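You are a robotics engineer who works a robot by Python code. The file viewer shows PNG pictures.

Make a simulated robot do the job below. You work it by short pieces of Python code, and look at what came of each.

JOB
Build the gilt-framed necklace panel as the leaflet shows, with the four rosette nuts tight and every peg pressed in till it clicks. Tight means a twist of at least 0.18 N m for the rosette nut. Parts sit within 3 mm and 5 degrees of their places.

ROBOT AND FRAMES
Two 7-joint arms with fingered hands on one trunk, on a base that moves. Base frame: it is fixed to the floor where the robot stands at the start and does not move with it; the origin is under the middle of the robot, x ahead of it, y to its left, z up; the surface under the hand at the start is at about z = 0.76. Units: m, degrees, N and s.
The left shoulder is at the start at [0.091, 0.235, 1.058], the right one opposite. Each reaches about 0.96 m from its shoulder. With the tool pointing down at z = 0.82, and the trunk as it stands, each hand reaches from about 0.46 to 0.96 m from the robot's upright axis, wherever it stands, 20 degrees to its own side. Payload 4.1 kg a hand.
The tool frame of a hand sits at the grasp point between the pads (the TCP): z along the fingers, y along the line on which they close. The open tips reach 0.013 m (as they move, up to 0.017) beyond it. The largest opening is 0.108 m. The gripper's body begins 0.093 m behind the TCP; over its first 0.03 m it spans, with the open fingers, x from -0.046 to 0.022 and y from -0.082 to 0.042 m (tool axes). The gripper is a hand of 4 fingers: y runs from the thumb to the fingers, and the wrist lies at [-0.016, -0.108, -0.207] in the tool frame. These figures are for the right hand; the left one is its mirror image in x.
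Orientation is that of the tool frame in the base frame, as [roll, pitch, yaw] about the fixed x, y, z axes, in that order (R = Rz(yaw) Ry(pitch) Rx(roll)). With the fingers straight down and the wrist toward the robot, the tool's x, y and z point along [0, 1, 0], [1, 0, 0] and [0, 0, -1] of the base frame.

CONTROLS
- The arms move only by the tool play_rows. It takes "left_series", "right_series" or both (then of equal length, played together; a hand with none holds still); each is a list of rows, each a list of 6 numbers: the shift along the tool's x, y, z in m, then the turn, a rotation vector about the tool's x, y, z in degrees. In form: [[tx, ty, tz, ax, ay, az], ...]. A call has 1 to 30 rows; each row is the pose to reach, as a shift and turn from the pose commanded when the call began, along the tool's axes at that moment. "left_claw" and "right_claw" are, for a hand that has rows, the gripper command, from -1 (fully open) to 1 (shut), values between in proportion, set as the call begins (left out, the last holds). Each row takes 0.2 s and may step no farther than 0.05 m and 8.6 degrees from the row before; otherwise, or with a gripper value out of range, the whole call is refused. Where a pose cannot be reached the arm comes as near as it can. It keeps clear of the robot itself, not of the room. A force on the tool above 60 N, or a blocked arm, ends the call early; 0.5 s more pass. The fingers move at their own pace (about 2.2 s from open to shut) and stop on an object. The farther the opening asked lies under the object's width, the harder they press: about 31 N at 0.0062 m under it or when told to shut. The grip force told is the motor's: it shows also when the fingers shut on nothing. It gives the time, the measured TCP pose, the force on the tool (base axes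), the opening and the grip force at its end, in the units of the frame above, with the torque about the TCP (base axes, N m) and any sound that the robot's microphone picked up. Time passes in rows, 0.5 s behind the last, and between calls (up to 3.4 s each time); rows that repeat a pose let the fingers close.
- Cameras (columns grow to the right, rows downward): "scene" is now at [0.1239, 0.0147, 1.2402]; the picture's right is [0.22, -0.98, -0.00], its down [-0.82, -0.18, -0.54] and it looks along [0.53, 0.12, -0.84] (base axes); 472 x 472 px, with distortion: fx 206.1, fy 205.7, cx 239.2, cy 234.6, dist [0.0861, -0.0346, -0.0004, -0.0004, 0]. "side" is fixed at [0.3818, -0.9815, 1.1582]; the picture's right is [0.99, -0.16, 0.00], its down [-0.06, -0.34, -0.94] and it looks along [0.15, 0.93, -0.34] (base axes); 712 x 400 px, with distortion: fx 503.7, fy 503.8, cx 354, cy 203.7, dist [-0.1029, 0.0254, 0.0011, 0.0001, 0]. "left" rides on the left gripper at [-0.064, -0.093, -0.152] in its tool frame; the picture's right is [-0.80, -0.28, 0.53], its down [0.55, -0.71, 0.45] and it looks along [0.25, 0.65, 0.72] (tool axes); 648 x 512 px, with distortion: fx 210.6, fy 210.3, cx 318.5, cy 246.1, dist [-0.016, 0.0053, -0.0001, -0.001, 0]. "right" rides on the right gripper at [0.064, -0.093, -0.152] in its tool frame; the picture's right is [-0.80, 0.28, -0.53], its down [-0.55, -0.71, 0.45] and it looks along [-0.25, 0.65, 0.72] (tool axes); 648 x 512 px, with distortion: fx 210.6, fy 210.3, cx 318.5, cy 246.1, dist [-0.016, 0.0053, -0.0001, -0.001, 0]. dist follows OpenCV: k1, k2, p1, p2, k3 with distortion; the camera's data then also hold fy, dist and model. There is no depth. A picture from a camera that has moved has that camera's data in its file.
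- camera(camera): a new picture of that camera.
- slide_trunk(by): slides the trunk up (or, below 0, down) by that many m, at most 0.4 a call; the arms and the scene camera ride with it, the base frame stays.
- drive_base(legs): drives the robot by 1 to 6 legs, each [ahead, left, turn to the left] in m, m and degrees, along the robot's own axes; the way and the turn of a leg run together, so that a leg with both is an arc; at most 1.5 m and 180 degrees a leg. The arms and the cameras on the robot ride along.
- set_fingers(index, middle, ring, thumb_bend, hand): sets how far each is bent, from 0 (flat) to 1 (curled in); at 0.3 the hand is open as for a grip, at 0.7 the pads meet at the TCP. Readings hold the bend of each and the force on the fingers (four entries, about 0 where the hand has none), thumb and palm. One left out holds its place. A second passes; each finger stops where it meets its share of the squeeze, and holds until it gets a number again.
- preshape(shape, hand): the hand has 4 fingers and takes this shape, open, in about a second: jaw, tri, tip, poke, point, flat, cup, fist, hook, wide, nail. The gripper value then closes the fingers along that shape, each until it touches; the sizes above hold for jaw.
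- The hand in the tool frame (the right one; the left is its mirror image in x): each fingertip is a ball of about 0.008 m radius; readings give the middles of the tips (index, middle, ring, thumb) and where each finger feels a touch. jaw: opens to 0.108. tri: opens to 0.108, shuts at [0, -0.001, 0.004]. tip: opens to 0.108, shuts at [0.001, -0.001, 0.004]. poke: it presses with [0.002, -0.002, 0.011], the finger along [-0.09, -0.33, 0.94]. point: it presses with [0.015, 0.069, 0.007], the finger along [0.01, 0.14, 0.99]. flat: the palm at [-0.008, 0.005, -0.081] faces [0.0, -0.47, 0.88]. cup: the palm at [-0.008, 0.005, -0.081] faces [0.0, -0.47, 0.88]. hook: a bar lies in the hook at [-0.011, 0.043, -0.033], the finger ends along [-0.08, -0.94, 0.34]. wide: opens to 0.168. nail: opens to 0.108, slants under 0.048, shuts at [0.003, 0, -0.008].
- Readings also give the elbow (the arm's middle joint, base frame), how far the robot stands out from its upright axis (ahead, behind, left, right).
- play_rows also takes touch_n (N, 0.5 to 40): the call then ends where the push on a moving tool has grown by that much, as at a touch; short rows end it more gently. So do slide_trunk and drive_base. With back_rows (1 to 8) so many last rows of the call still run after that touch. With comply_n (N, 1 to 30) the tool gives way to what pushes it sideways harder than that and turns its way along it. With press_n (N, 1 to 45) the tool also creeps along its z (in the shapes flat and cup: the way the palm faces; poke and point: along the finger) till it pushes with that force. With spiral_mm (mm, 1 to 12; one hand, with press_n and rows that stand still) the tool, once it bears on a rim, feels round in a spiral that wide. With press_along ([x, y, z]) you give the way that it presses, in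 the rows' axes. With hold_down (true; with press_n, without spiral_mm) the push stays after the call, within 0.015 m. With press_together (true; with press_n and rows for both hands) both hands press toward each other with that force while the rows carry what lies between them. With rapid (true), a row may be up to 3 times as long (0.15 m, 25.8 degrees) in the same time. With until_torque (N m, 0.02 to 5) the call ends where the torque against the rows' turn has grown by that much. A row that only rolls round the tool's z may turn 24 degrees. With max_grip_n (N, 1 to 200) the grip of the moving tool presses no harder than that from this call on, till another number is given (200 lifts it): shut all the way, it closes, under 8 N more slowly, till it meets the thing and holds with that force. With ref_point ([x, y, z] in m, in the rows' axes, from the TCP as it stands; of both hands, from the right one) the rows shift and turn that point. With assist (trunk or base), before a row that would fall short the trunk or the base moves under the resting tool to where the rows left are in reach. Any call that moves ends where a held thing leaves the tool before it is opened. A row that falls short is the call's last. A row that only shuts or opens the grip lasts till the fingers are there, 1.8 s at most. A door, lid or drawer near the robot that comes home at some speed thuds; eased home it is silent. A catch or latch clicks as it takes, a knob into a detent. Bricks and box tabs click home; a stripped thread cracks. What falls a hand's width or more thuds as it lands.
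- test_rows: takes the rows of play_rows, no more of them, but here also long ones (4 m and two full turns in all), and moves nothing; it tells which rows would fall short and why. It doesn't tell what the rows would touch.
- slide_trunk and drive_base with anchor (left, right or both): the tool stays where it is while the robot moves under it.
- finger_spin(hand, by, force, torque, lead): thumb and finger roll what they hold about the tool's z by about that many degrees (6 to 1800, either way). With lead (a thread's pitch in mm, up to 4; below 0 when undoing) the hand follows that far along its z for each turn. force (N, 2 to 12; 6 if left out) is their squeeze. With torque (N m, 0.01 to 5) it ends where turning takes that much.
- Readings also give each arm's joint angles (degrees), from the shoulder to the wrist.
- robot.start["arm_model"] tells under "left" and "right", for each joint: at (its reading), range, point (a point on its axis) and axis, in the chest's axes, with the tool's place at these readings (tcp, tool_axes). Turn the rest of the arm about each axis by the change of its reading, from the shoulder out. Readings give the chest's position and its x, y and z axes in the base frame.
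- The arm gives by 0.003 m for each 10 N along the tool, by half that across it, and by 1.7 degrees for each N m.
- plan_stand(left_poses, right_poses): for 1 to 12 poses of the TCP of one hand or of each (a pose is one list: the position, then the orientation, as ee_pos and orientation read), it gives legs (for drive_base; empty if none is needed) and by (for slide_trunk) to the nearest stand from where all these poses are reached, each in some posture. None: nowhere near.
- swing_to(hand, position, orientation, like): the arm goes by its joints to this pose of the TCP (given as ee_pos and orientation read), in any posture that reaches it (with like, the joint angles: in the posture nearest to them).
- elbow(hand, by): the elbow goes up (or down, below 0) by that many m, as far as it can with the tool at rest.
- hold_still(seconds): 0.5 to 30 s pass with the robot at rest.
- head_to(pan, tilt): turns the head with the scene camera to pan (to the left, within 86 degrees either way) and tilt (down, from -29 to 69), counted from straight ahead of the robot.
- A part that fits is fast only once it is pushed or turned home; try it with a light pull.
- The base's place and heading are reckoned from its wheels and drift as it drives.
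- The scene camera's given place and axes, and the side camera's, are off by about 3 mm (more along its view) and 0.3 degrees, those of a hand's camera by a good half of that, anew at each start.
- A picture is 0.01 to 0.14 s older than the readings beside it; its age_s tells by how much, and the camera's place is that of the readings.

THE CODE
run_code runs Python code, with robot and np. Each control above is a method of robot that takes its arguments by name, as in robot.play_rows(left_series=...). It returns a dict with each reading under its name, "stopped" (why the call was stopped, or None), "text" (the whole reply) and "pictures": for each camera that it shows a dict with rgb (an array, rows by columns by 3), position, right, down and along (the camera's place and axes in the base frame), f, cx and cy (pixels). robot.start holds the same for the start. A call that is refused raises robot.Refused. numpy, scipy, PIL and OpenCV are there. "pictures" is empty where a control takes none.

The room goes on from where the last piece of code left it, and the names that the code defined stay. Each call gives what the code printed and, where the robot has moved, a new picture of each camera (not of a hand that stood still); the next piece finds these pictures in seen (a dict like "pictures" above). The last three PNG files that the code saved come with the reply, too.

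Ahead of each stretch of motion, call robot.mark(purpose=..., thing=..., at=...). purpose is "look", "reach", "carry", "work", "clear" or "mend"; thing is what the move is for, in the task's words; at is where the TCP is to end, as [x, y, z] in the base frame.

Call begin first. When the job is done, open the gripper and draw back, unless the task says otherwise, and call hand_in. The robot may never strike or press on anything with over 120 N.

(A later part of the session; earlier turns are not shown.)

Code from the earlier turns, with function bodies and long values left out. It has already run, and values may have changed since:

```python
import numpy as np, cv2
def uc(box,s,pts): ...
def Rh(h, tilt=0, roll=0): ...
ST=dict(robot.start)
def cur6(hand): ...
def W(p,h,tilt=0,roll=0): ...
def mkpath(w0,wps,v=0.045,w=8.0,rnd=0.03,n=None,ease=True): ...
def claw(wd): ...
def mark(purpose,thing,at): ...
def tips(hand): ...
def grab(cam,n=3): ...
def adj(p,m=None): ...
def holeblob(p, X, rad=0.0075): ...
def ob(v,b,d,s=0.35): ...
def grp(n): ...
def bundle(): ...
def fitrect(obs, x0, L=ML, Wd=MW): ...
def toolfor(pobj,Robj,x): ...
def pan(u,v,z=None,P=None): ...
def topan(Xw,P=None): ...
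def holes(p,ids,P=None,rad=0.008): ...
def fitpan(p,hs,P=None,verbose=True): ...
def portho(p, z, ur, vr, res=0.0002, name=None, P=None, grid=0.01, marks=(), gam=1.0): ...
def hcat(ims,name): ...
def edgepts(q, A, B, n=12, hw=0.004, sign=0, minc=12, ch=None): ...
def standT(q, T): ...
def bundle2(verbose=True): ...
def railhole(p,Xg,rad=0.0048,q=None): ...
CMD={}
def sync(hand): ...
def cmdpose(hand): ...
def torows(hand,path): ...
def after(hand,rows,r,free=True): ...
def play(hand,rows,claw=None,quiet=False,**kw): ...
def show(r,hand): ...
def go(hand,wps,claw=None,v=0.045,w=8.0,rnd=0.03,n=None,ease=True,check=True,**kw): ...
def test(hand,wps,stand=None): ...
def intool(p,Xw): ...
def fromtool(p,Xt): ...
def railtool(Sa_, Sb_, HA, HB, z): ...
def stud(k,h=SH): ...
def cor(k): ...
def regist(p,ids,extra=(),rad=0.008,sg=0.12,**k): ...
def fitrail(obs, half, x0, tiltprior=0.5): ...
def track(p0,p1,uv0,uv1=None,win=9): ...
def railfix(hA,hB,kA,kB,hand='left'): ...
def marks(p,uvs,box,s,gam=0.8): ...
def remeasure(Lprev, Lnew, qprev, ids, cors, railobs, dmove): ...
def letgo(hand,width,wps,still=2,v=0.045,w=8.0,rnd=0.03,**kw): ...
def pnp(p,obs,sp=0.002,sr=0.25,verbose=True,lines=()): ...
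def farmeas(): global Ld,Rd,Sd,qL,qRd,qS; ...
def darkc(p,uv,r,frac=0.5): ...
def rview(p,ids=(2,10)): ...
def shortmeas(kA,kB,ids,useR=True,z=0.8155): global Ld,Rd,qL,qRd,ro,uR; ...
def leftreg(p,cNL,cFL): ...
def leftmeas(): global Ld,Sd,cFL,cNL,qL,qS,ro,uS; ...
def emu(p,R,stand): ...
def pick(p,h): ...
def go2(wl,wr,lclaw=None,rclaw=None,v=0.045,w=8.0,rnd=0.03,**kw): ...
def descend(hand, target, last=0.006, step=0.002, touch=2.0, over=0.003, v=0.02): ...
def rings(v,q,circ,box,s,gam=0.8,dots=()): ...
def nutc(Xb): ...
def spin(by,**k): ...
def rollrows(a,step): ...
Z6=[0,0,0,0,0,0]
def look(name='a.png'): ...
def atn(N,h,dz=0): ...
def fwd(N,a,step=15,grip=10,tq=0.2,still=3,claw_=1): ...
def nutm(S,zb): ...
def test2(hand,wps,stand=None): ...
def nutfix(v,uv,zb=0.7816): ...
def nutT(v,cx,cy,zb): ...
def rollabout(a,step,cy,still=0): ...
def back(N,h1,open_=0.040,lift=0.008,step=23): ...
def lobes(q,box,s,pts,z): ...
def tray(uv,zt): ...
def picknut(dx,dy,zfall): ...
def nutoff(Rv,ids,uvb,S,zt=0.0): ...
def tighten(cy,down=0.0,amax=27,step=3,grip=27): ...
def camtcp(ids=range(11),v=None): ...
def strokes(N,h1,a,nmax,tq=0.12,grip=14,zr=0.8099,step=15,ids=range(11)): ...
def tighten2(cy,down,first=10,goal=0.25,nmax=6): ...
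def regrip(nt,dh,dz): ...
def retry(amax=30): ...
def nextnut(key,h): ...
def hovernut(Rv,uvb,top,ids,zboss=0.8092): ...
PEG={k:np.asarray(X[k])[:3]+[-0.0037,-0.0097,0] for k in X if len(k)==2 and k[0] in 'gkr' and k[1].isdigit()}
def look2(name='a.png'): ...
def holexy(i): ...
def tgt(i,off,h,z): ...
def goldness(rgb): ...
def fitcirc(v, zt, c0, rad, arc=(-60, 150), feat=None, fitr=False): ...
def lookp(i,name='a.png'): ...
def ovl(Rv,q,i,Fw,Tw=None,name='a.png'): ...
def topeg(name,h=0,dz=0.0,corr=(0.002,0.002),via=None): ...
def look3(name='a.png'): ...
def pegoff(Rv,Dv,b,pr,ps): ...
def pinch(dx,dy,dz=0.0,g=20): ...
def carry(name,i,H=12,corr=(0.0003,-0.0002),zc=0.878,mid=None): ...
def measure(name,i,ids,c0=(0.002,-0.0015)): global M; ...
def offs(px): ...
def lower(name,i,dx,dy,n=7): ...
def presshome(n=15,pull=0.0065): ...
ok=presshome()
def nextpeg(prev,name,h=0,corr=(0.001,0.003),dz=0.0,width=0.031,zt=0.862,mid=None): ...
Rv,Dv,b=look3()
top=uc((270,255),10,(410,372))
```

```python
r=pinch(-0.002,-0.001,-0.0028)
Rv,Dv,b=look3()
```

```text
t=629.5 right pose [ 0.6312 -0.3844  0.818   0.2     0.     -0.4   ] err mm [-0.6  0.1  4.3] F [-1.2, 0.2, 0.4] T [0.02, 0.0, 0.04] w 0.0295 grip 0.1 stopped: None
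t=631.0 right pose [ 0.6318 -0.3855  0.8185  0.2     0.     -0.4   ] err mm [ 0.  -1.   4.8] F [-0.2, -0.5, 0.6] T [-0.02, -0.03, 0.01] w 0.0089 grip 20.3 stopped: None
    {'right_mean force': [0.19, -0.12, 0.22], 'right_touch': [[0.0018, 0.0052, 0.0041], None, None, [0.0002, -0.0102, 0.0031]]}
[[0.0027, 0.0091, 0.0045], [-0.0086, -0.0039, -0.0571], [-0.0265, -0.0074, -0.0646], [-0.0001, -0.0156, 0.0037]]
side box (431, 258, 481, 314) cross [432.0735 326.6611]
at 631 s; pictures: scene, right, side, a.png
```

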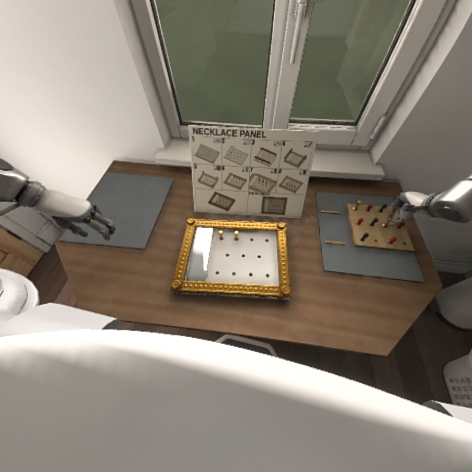

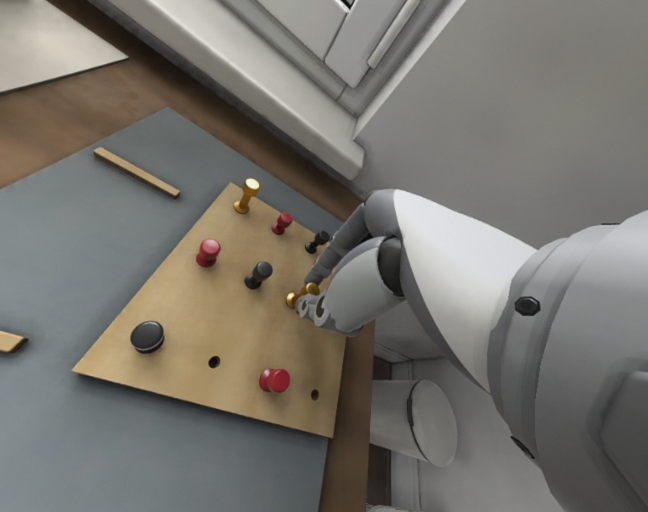

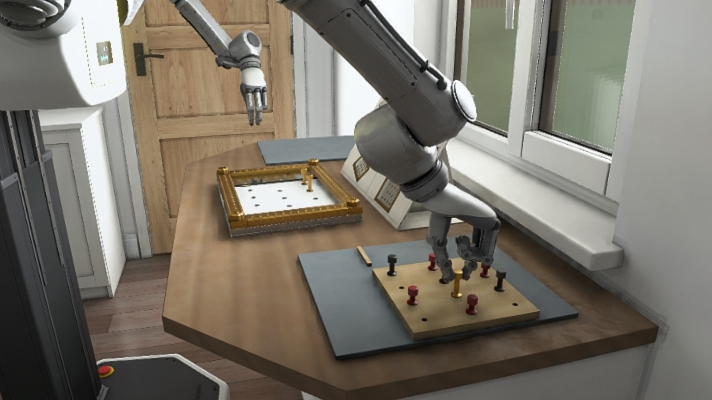

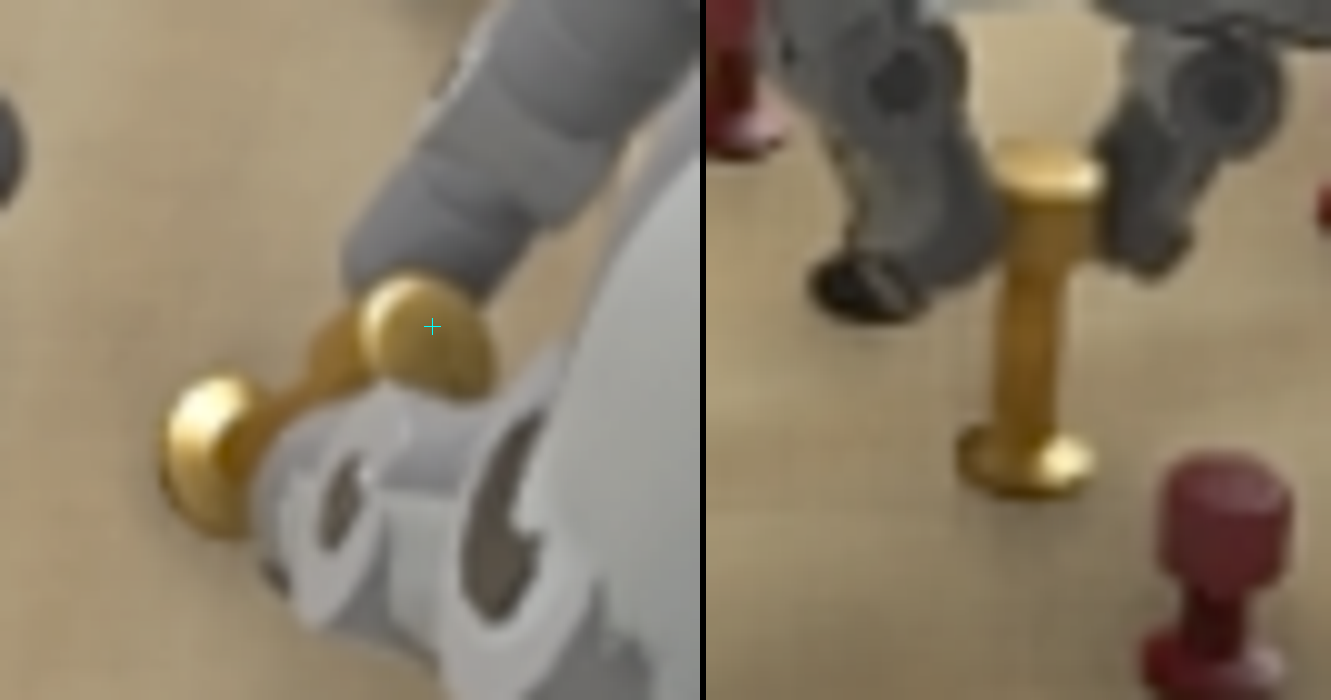

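```python
FZ={'g':0.0365,'k':0.0285,'r':0.022}
def c0from(px,name): 
    t=tray(uc((270,255),10,px),FZ[name[0]]); print('c0',t*1e3); return t[:2]
def corrfrom(c0,H,err=(0.001,-0.0012)):
    return tuple(-(Rh(H)@np.array([c0[0],c0[1],0]))[:2]-np.array(err))
c0=c0from((229,458),'g1')
CMD['right'][2]+=0.0015
r=carry('g1',2,corr=corrfrom(c0,12))
measure('g1',2,[4,5,6,7,8,9],c0=c0)
```

```text
c0 [ 1.3323 -0.7547 36.5   ]
t=635.4 right pose [ 0.4713  0.0752  0.8292 12.0003 -0.1    -0.3   ] err mm [-0.8 -0.3 -0.8] F [-0.2, -0.2, 0.5] T [-0.01, 0.04, 0.05] w 0.0084 grip 20.1 stopped: None
    {'right_touch': [[0.0022, 0.0048, 0.0038], None, None, [-0.0001, -0.0082, 0.0031]]}
16 rows
tcp [0.4717 0.076  0.8288] reading [0.4713 0.0752 0.8292] flange-hole mm [-1.354   1.4337 12.696 ]
red centre [286.4 412.8] cyan centre [314.4342 411.586 ] hole [226.5258 461.5875]
at 635 s; pictures: scene, right, side, a.png
```

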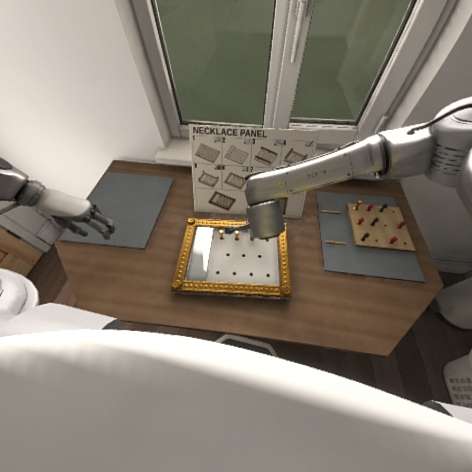

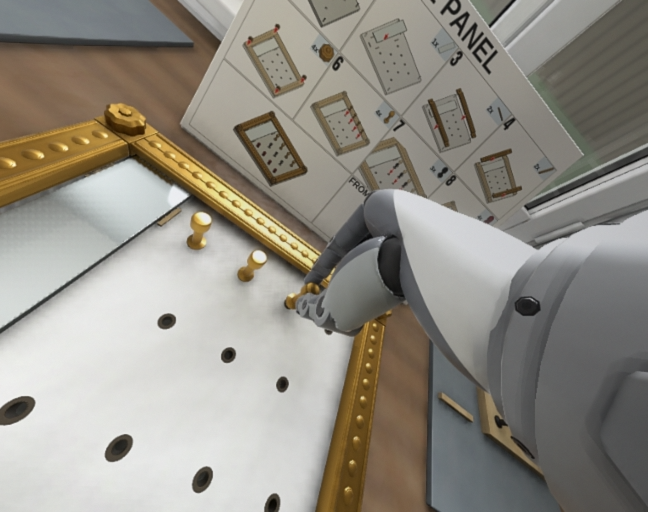

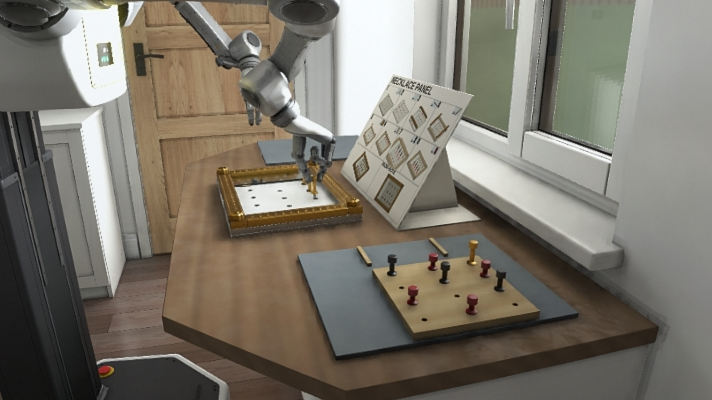

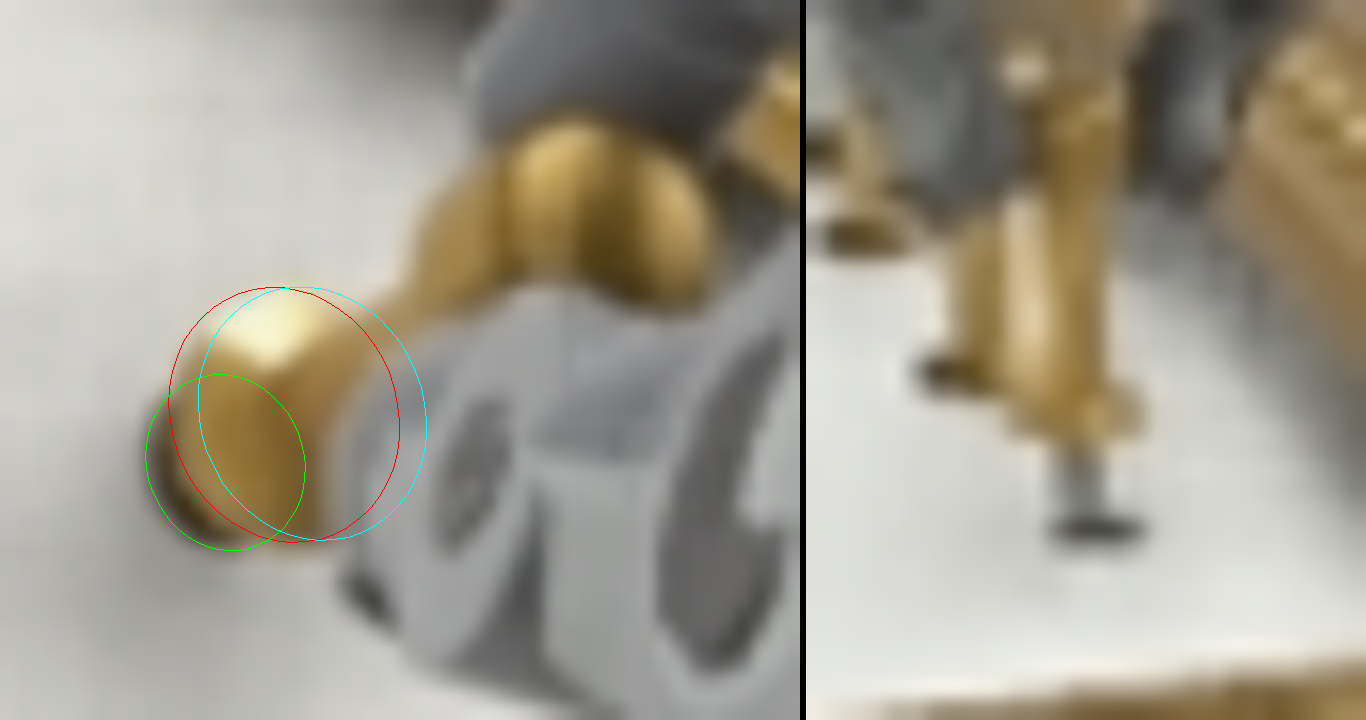

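```python
o=offs((294,432))
r=lower('g1',2,0.0022,-o[1])
measure('g1',2,[4,5,6,7,8,9],c0=c0)
```

```text
flange-hole mm [-1.9886  0.329  12.696 ]
t=637.1 right pose [ 0.4745  0.0749  0.8241 12.0003 -0.1    -0.3   ] err mm [0. 0. 0.] F [0.3, 0.1, -1.9] T [-0.01, 0.02, 0.03] w 0.0084 grip 20.2 stopped: stopped in row 6 (right hand): the force on the tool changed by as much as was asked; the commanded pose now lies on the row's line, as far along as the tool got
    {'right_touch': [[0.0015, 0.0055, 0.0045], None, None, [0.0002, -0.0091, 0.0027]]}
tcp [0.4744 0.0745 0.823 ] reading [0.4745 0.0749 0.8241] flange-hole mm [ 1.3549 -0.0196  6.8728]
red centre [286.4 412.8] cyan centre [274.712  428.9161] hole [226.8098 456.3657]
at 637 s; pictures: scene, right, side, a.png
```

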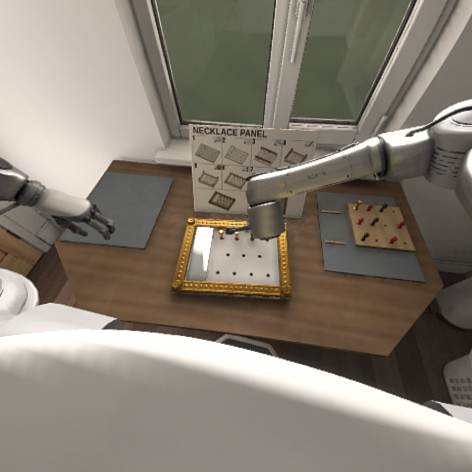

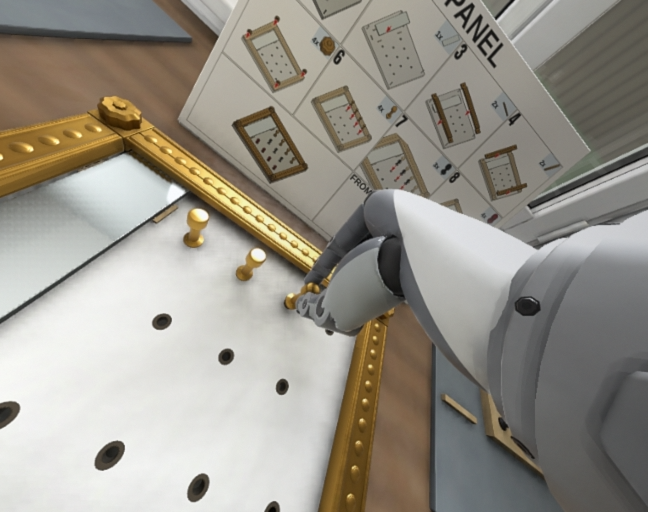

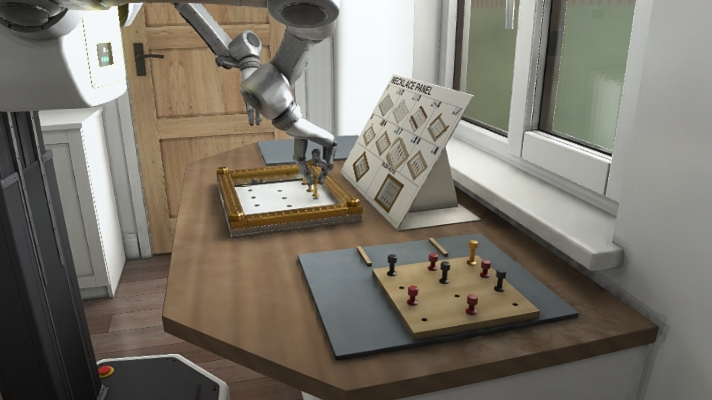

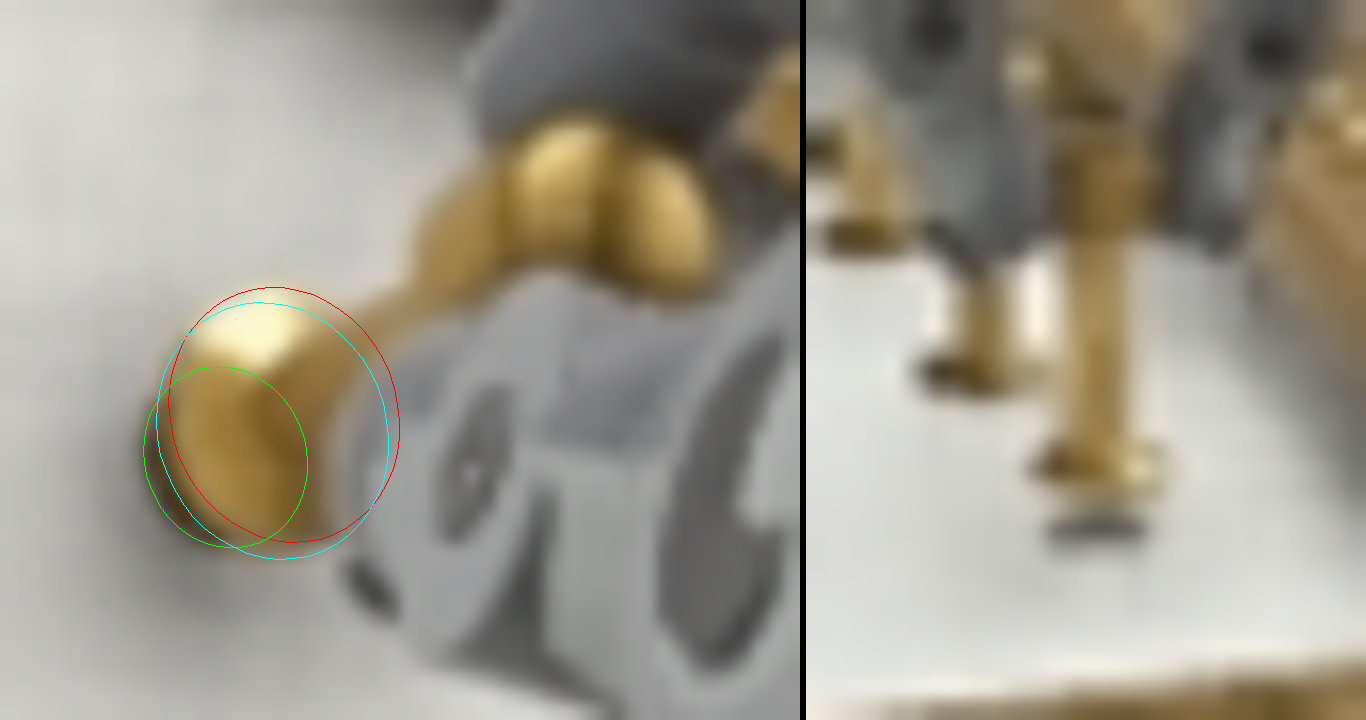

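```python
ok=presshome(); print(ok)
if ok:
    r=nextpeg('g1','g0',mid=[W((0.53,-0.17,0.865),7),W((0.60,-0.255,0.863),3)],corr=(0,0.002),dz=-0.002)
    Rv,Dv,b=look3()
```

```text
t=638.8 right pose [ 0.4749  0.0747  0.8167 11.9     0.     -0.3   ] err mm [0. 0. 0.] F [-0.3, -0.1, 9.9] T [-0.01, -0.02, -0.01] w 0.0082 grip 19.9 stopped: None
    {'right_mean force': [0.15, 0.1, 8.41], 'right_touch': [[0.0019, 0.0049, 0.0043], None, None, [-0.0001, -0.0091, 0.0026]], 'heard': 'snap'}
heard: snap z 0.8167
t=639.7 right pose [ 0.474   0.0743  0.8171 11.9    -0.     -0.4   ] err mm [-0.9 -0.4 -6. ] F [-0.2, 0.7, -4.6] T [0.02, -0.05, -0.03] w 0.0081 grip 20.1 stopped: None
    {'right_mean force': [-0.38, -0.33, -3.94], 'right_touch': [[0.0034, 0.0062, 0.0035], None, None, [-0.0002, -0.0086, 0.0038]]}
pull -3.94 dz 0.00040000000000006697
True
t=642.4 right pose [ 0.4736  0.0724  0.8504 12.1005 -0.2    -0.3   ] err mm [-0.1 -2.1  1.5] F [0.1, -0.4, 0.0] T [-0.02, 0.02, -0.01] w 0.0316 grip 0.1 stopped: None
t=645.9 right pose [ 0.6934 -0.2879  0.815   0.1     0.1     0.    ] err mm [0.2 0.2 0.5] F [-0.1, -0.2, 0.3] T [0.0, 0.0, 0.01] w 0.0315 grip 0.0 stopped: None
side box (446, 227, 496, 283) cross [432.0735 326.6611]
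at 646 s; pictures: scene, right, side, a.png
```

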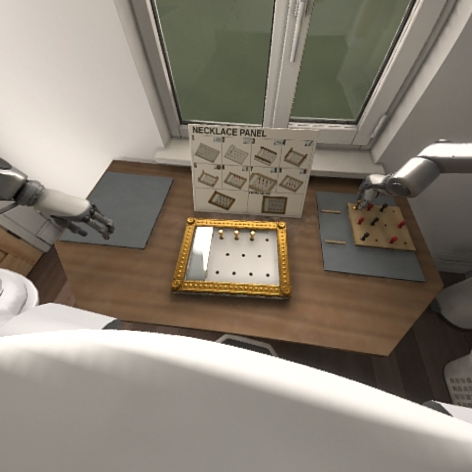

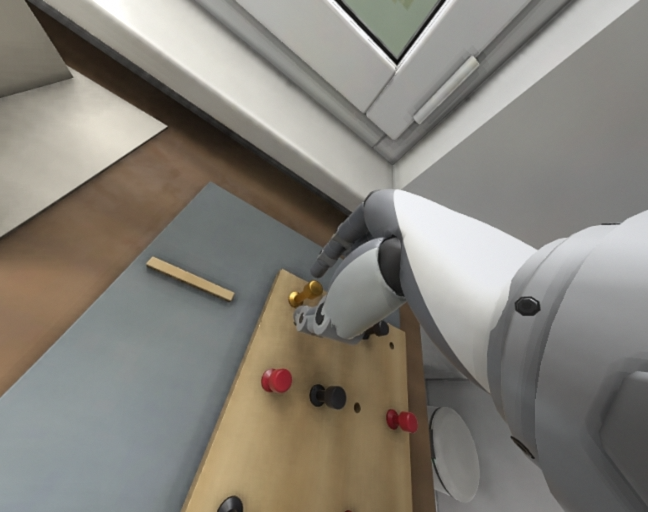

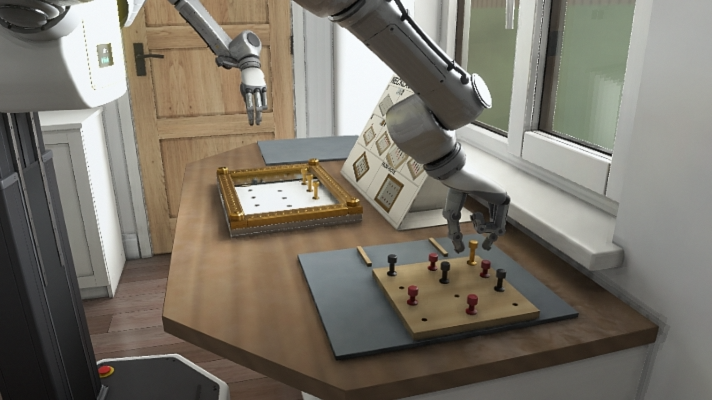

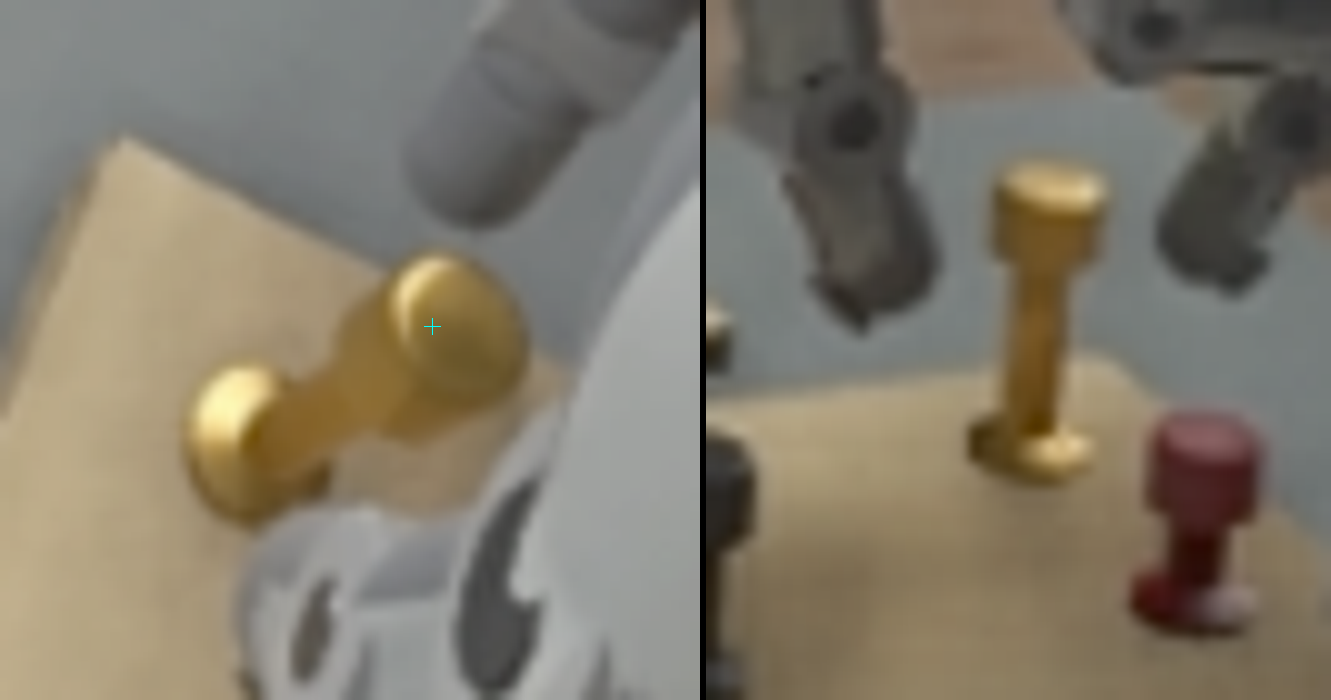

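```python
t=pegoff(Rv,Dv,b,(460,328),(1052,186))
```

```text
tri [ 0.693  -0.2897  0.8218] [array([ 0.22, -0.29]), array([-0.16,  0.1 ])] tool [ 0.6068 -0.2589 -6.8925]
   [ 0.1241  0.2408 -5.5   ]
   [-0.2979  0.8608 -4.5   ]
   [-0.7198  1.4808 -3.5   ]
at 646 s; pictures: none, as the robot has not moved
```

```python
r=pinch(0.0,-0.0012,0.003)
Rv,Dv,b=look3()
```

```text
t=646.4 right pose [ 0.6929 -0.2912  0.8175  0.      0.2    -0.    ] err mm [-0.3 -1.9 -0. ] F [-0.1, -0.1, 0.4] T [-0.02, 0.0, -0.01] w 0.0315 grip 0.1 stopped: None
t=648.1 right pose [ 0.693  -0.2912  0.8173  0.      0.2    -0.    ] err mm [-0.2 -1.9 -0.2] F [0.0, 0.5, 0.1] T [0.03, -0.01, 0.01] w 0.0103 grip 8.9 stopped: None
    {'right_mean force': [0.14, -0.14, 0.14], 'right_touch': [[0.0022, 0.0062, 0.0045], None, None, [-0.0001, -0.0091, 0.0027]]}
[[0.0022, 0.0101, 0.004], [-0.0095, -0.0041, -0.0574], [-0.0267, -0.0076, -0.0651], [-0.0004, -0.014, 0.0033]]
side box (447, 227, 497, 283) cross [432.0735 326.6611]
at 648 s; pictures: scene, right, side, a.png
```

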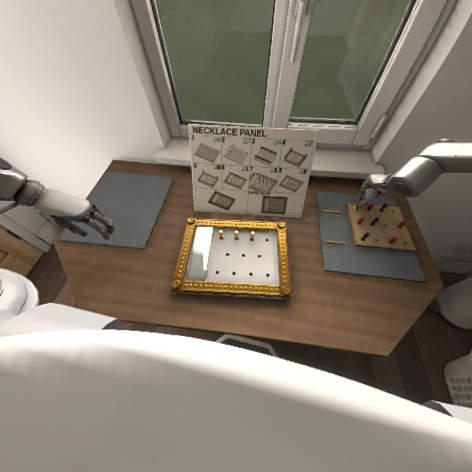

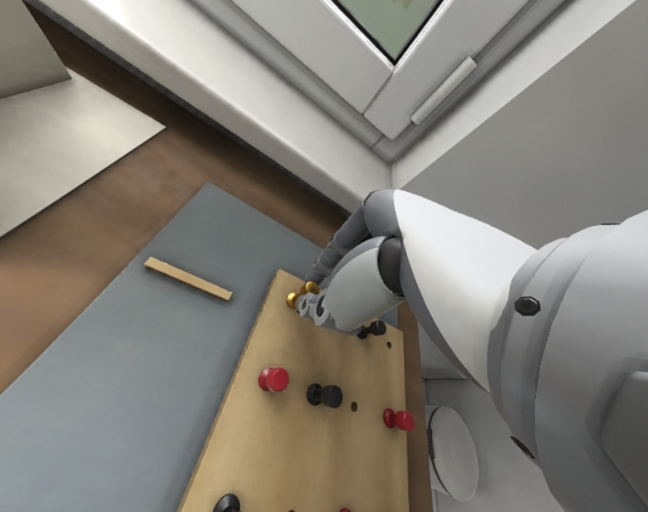

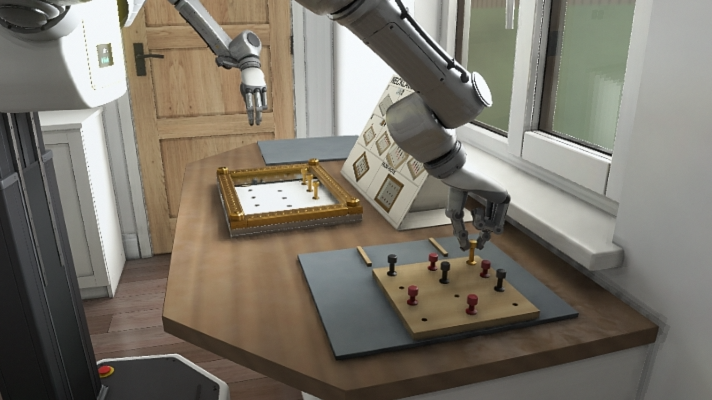

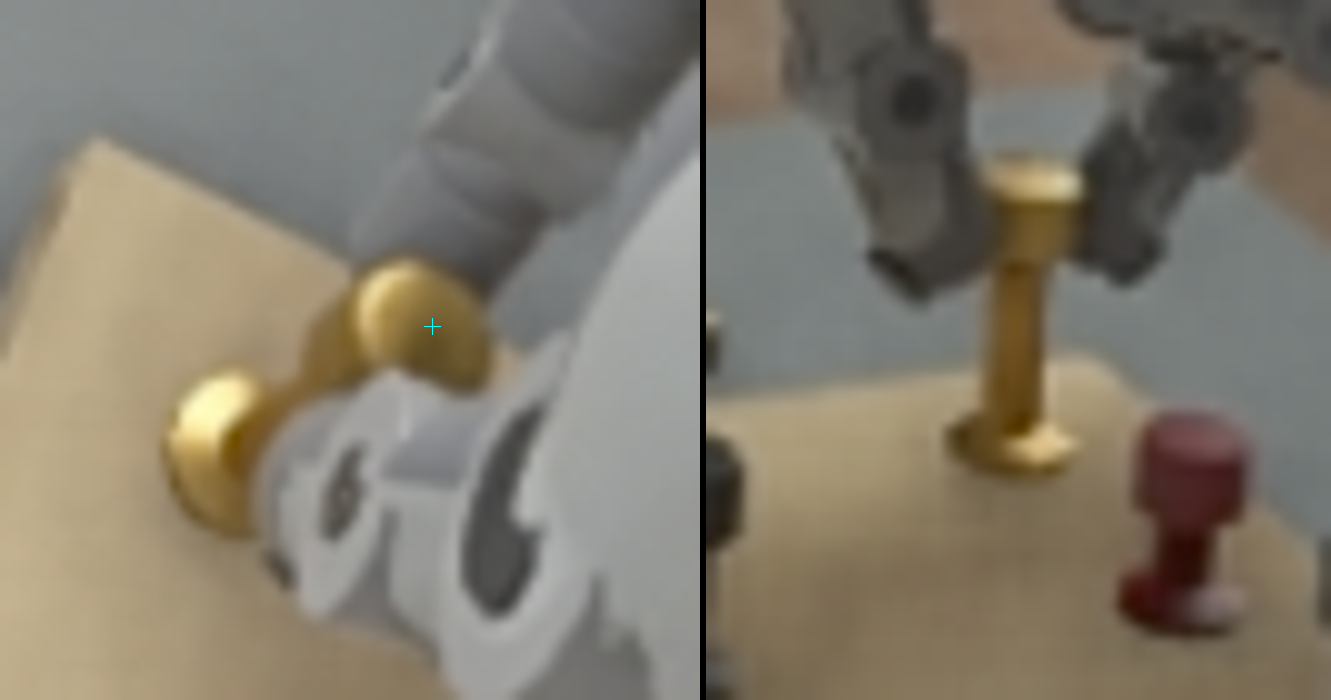

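```python
r=play('right',[Z6],1.0,max_grip_n=20)
print(ST['right_fingertips'],ST['right_finger forces'])
Rv,Dv,b=look3()
```

```text
t=648.7 right pose [ 0.6931 -0.2912  0.8173  0.      0.2    -0.    ] err mm [-0.1 -1.9 -0.2] F [0.2, -0.8, -0.6] T [-0.04, 0.0, 0.0] w 0.0121 grip 8.9 stopped: None
    {'right_mean force': [-0.02, -0.06, -0.04], 'right_touch': [[0.0024, 0.0056, 0.0042], None, None, [0.0001, -0.0085, 0.0025]]}
[[0.0008, 0.0111, 0.0042], [-0.009, -0.0032, -0.0623], [-0.027, -0.006, -0.0702], [-0.0003, -0.0142, 0.0026]] [8.0, 0.1, 0.0, 0.1, 7.8, 0.0]
side box (447, 227, 497, 283) cross [432.0735 326.6611]
at 649 s; pictures: scene, side, a.png
```

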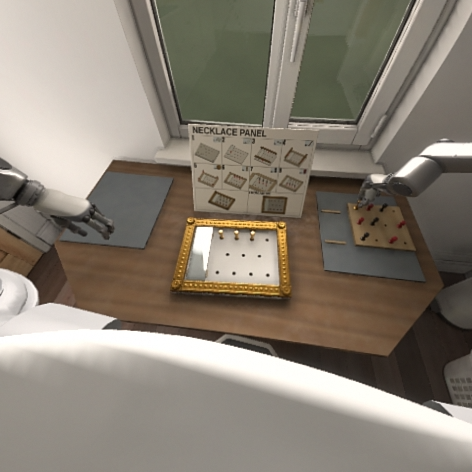

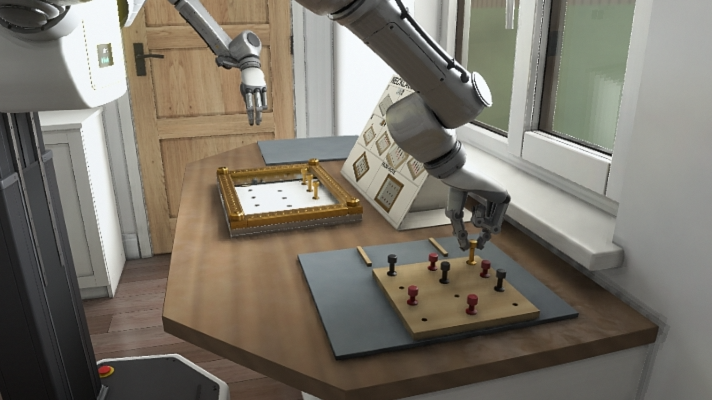

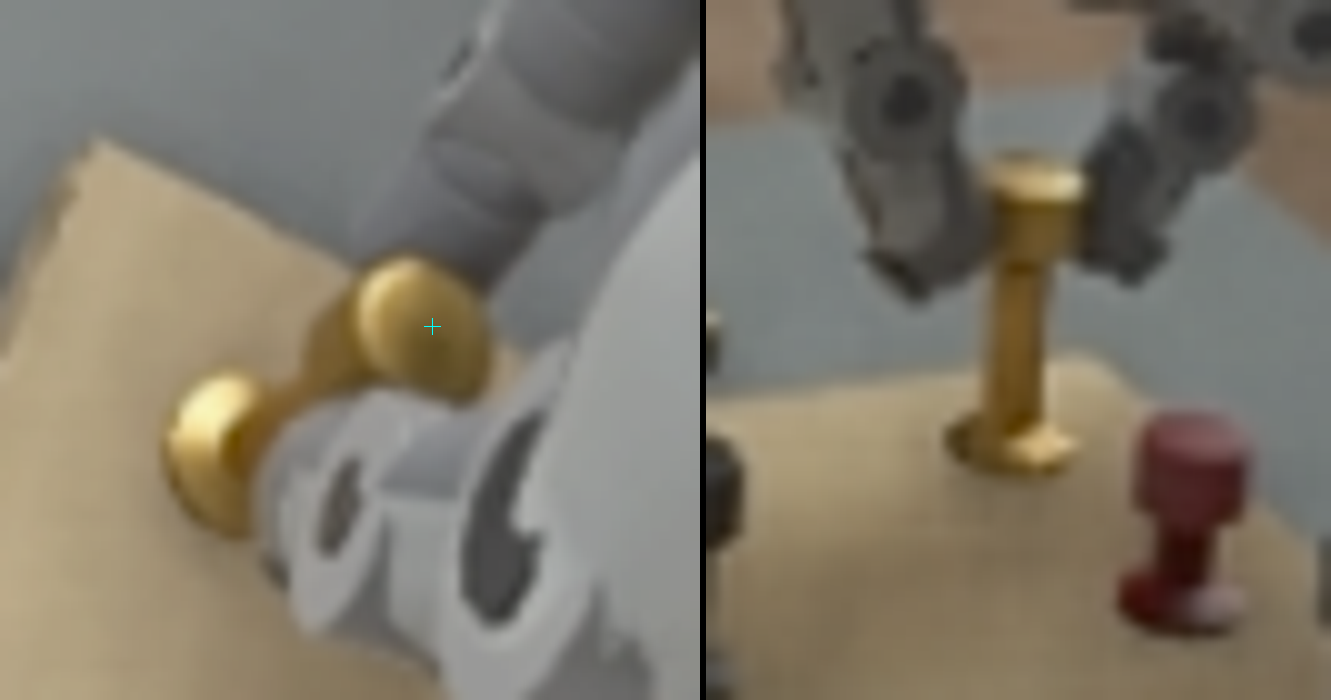

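```python
mark('mend','gold peg',[0.693,-0.290,0.817])
c=CMD['right'].copy()
r=play('right',torows('right',[c,c+[0.0005,0.0008,0,0,0,0]]),claw(0.021))
r=play('right',[Z6],1.0,max_grip_n=20)
print(ST['right_fingertips'],ST['right_finger forces'])
Rv,Dv,b=look3()
```

```text
t=650.4 right pose [ 0.6932 -0.2895  0.8171  0.      0.2    -0.    ] err mm [-0.5 -1.  -0.4] F [0.0, 0.4, 0.0] T [0.0, 0.02, -0.01] w 0.0228 grip 0.0 stopped: None
t=651.9 right pose [ 0.6932 -0.2895  0.817   0.      0.2    -0.    ] err mm [-0.5 -1.  -0.5] F [0.3, -0.8, -0.1] T [0.01, 0.0, 0.0] w 0.011 grip 19.8 stopped: None
    {'right_mean force': [-0.17, -0.05, -0.07], 'right_touch': [[0.0013, 0.0059, 0.0045], None, None, [-0.0005, -0.0082, 0.0018]]}
[[0.001, 0.0106, 0.0039], [-0.0092, -0.0043, -0.0577], [-0.0267, -0.008, -0.0655], [0.0002, -0.0137, 0.002]] [17.6, 0.0, 0.0, 0.0, 17.4, 0.1]
side box (446, 227, 496, 283) cross [432.0735 326.6611]
at 652 s; pictures: scene, side, a.png
```

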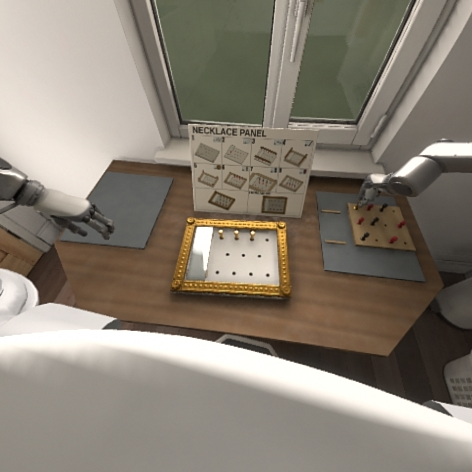

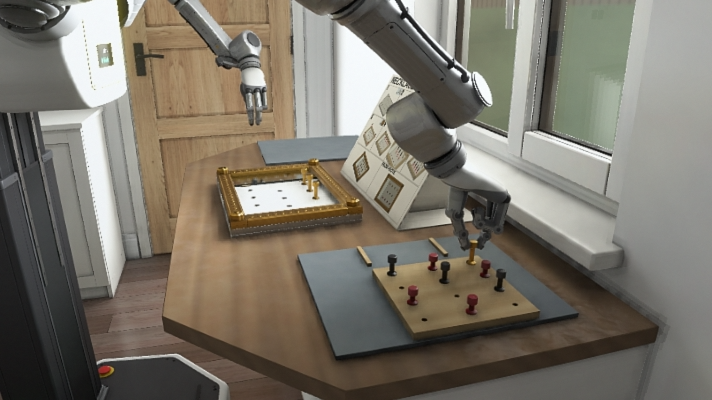

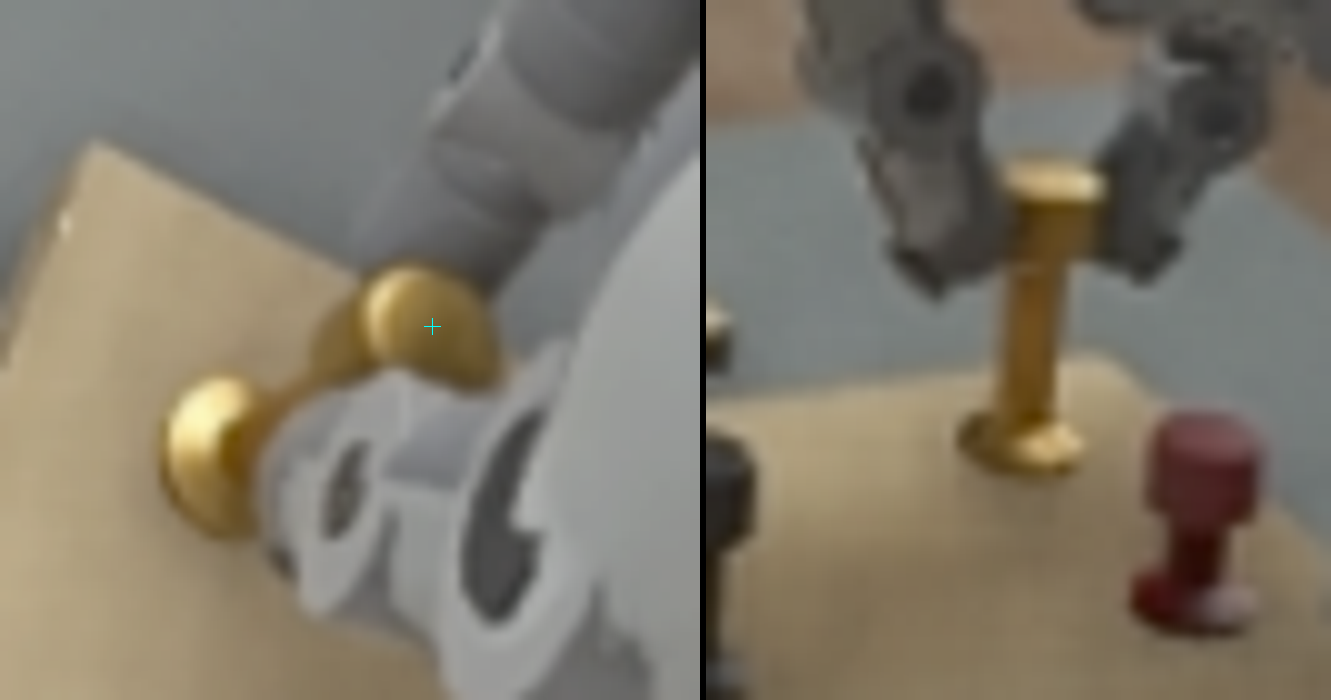

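```python
c0=c0from((230,462),'g0')
r=carry('g0',3,corr=corrfrom(c0,12,err=(0.0,-0.001)),mid=[W((0.60,-0.255,0.878),3),W((0.53,-0.17,0.878),7)])
measure('g0',3,[4,5,6,8,9,10],c0=c0)
```

```text
c0 [ 1.0728 -1.0704 36.5   ]
t=656.0 right pose [ 0.4815  0.0206  0.8308 12.2002  0.2     0.1   ] err mm [-0.3 -1.7  0.8] F [0.0, -0.6, 0.5] T [0.0, -0.01, -0.01] w 0.0105 grip 19.8 stopped: None
    {'right_touch': [[0.0005, 0.0061, 0.0038], None, None, [0.0004, -0.0084, 0.0024]]}
14 rows
tcp [0.4822 0.0225 0.8298] reading [0.4815 0.0206 0.8308] flange-hole mm [ 0.2798  1.2991 13.7083]
red centre [288.  419.2] cyan centre [300.8778 436.1808] hole [208.4234 489.3857]
at 656 s; pictures: scene, right, side, a.png
```

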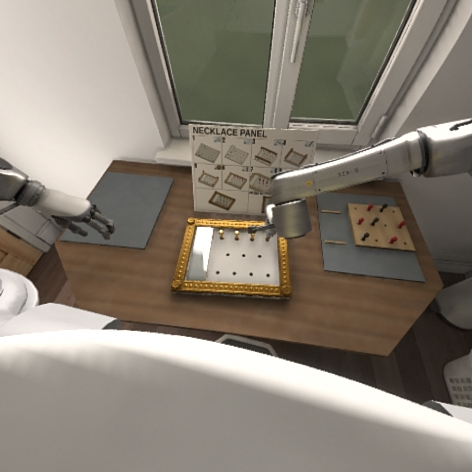

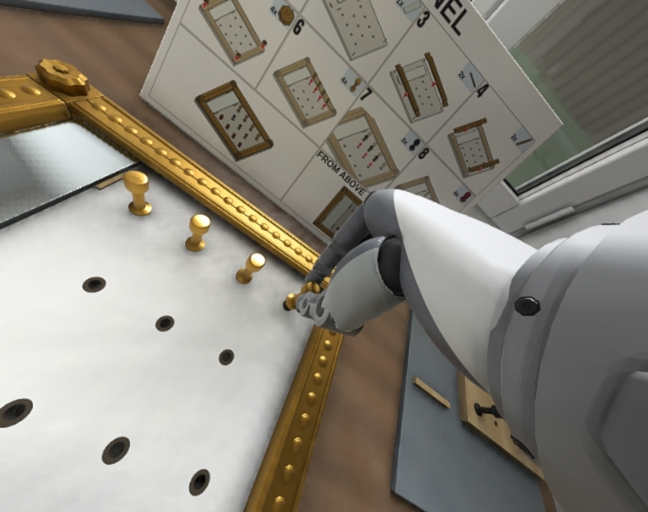

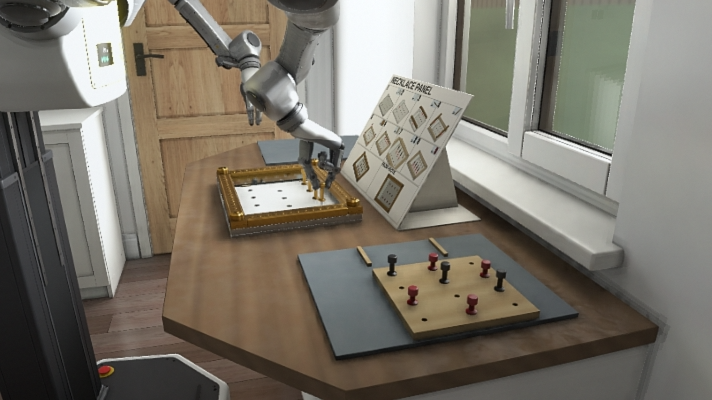

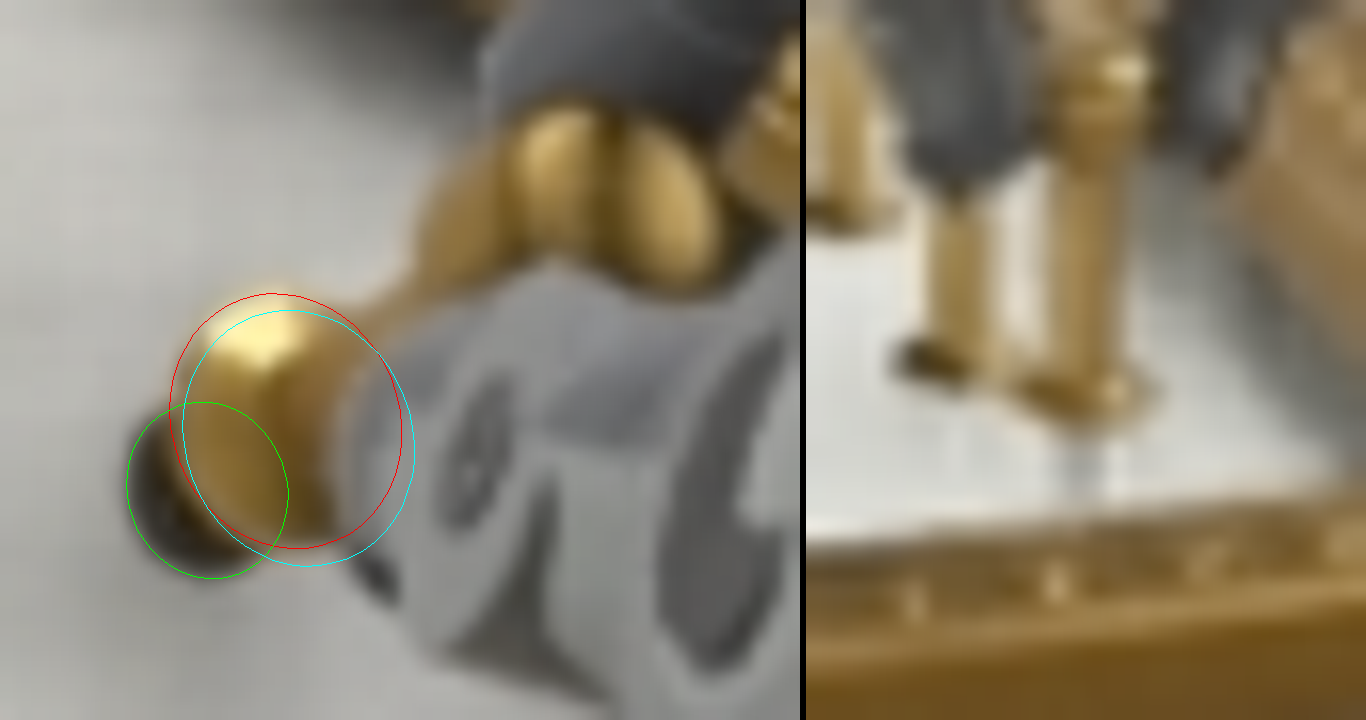

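```python
o=offs((284,424))
r=lower('g0',3,-o[0]+0.0002,-o[1]+0.0002)
measure('g0',3,[4,5,6,8,9,10],c0=c0)
```

```text
flange-hole mm [-0.1468  1.3302 13.7083]
t=657.6 right pose [ 0.4826  0.0198  0.8271 12.2002  0.2     0.1   ] err mm [0. 0. 0.] F [0.0, 1.0, -0.2] T [0.0, -0.05, 0.02] w 0.0106 grip 19.9 stopped: stopped in row 5 (right hand): the force on the tool changed by as much as was asked; the commanded pose now lies on the row's line, as far along as the tool got
    {'right_touch': [[0.0014, 0.0058, 0.0042], None, None, [0.0006, -0.0078, 0.0015]]}
tcp [0.4842 0.0201 0.8257] reading [0.4826 0.0198 0.8271] flange-hole mm [ 2.3075 -1.1049  9.6397]
red centre [288.  419.2] cyan centre [255.1411 435.4441] hole [190.1955 473.6925]
at 658 s; pictures: scene, right, side, a.png
```

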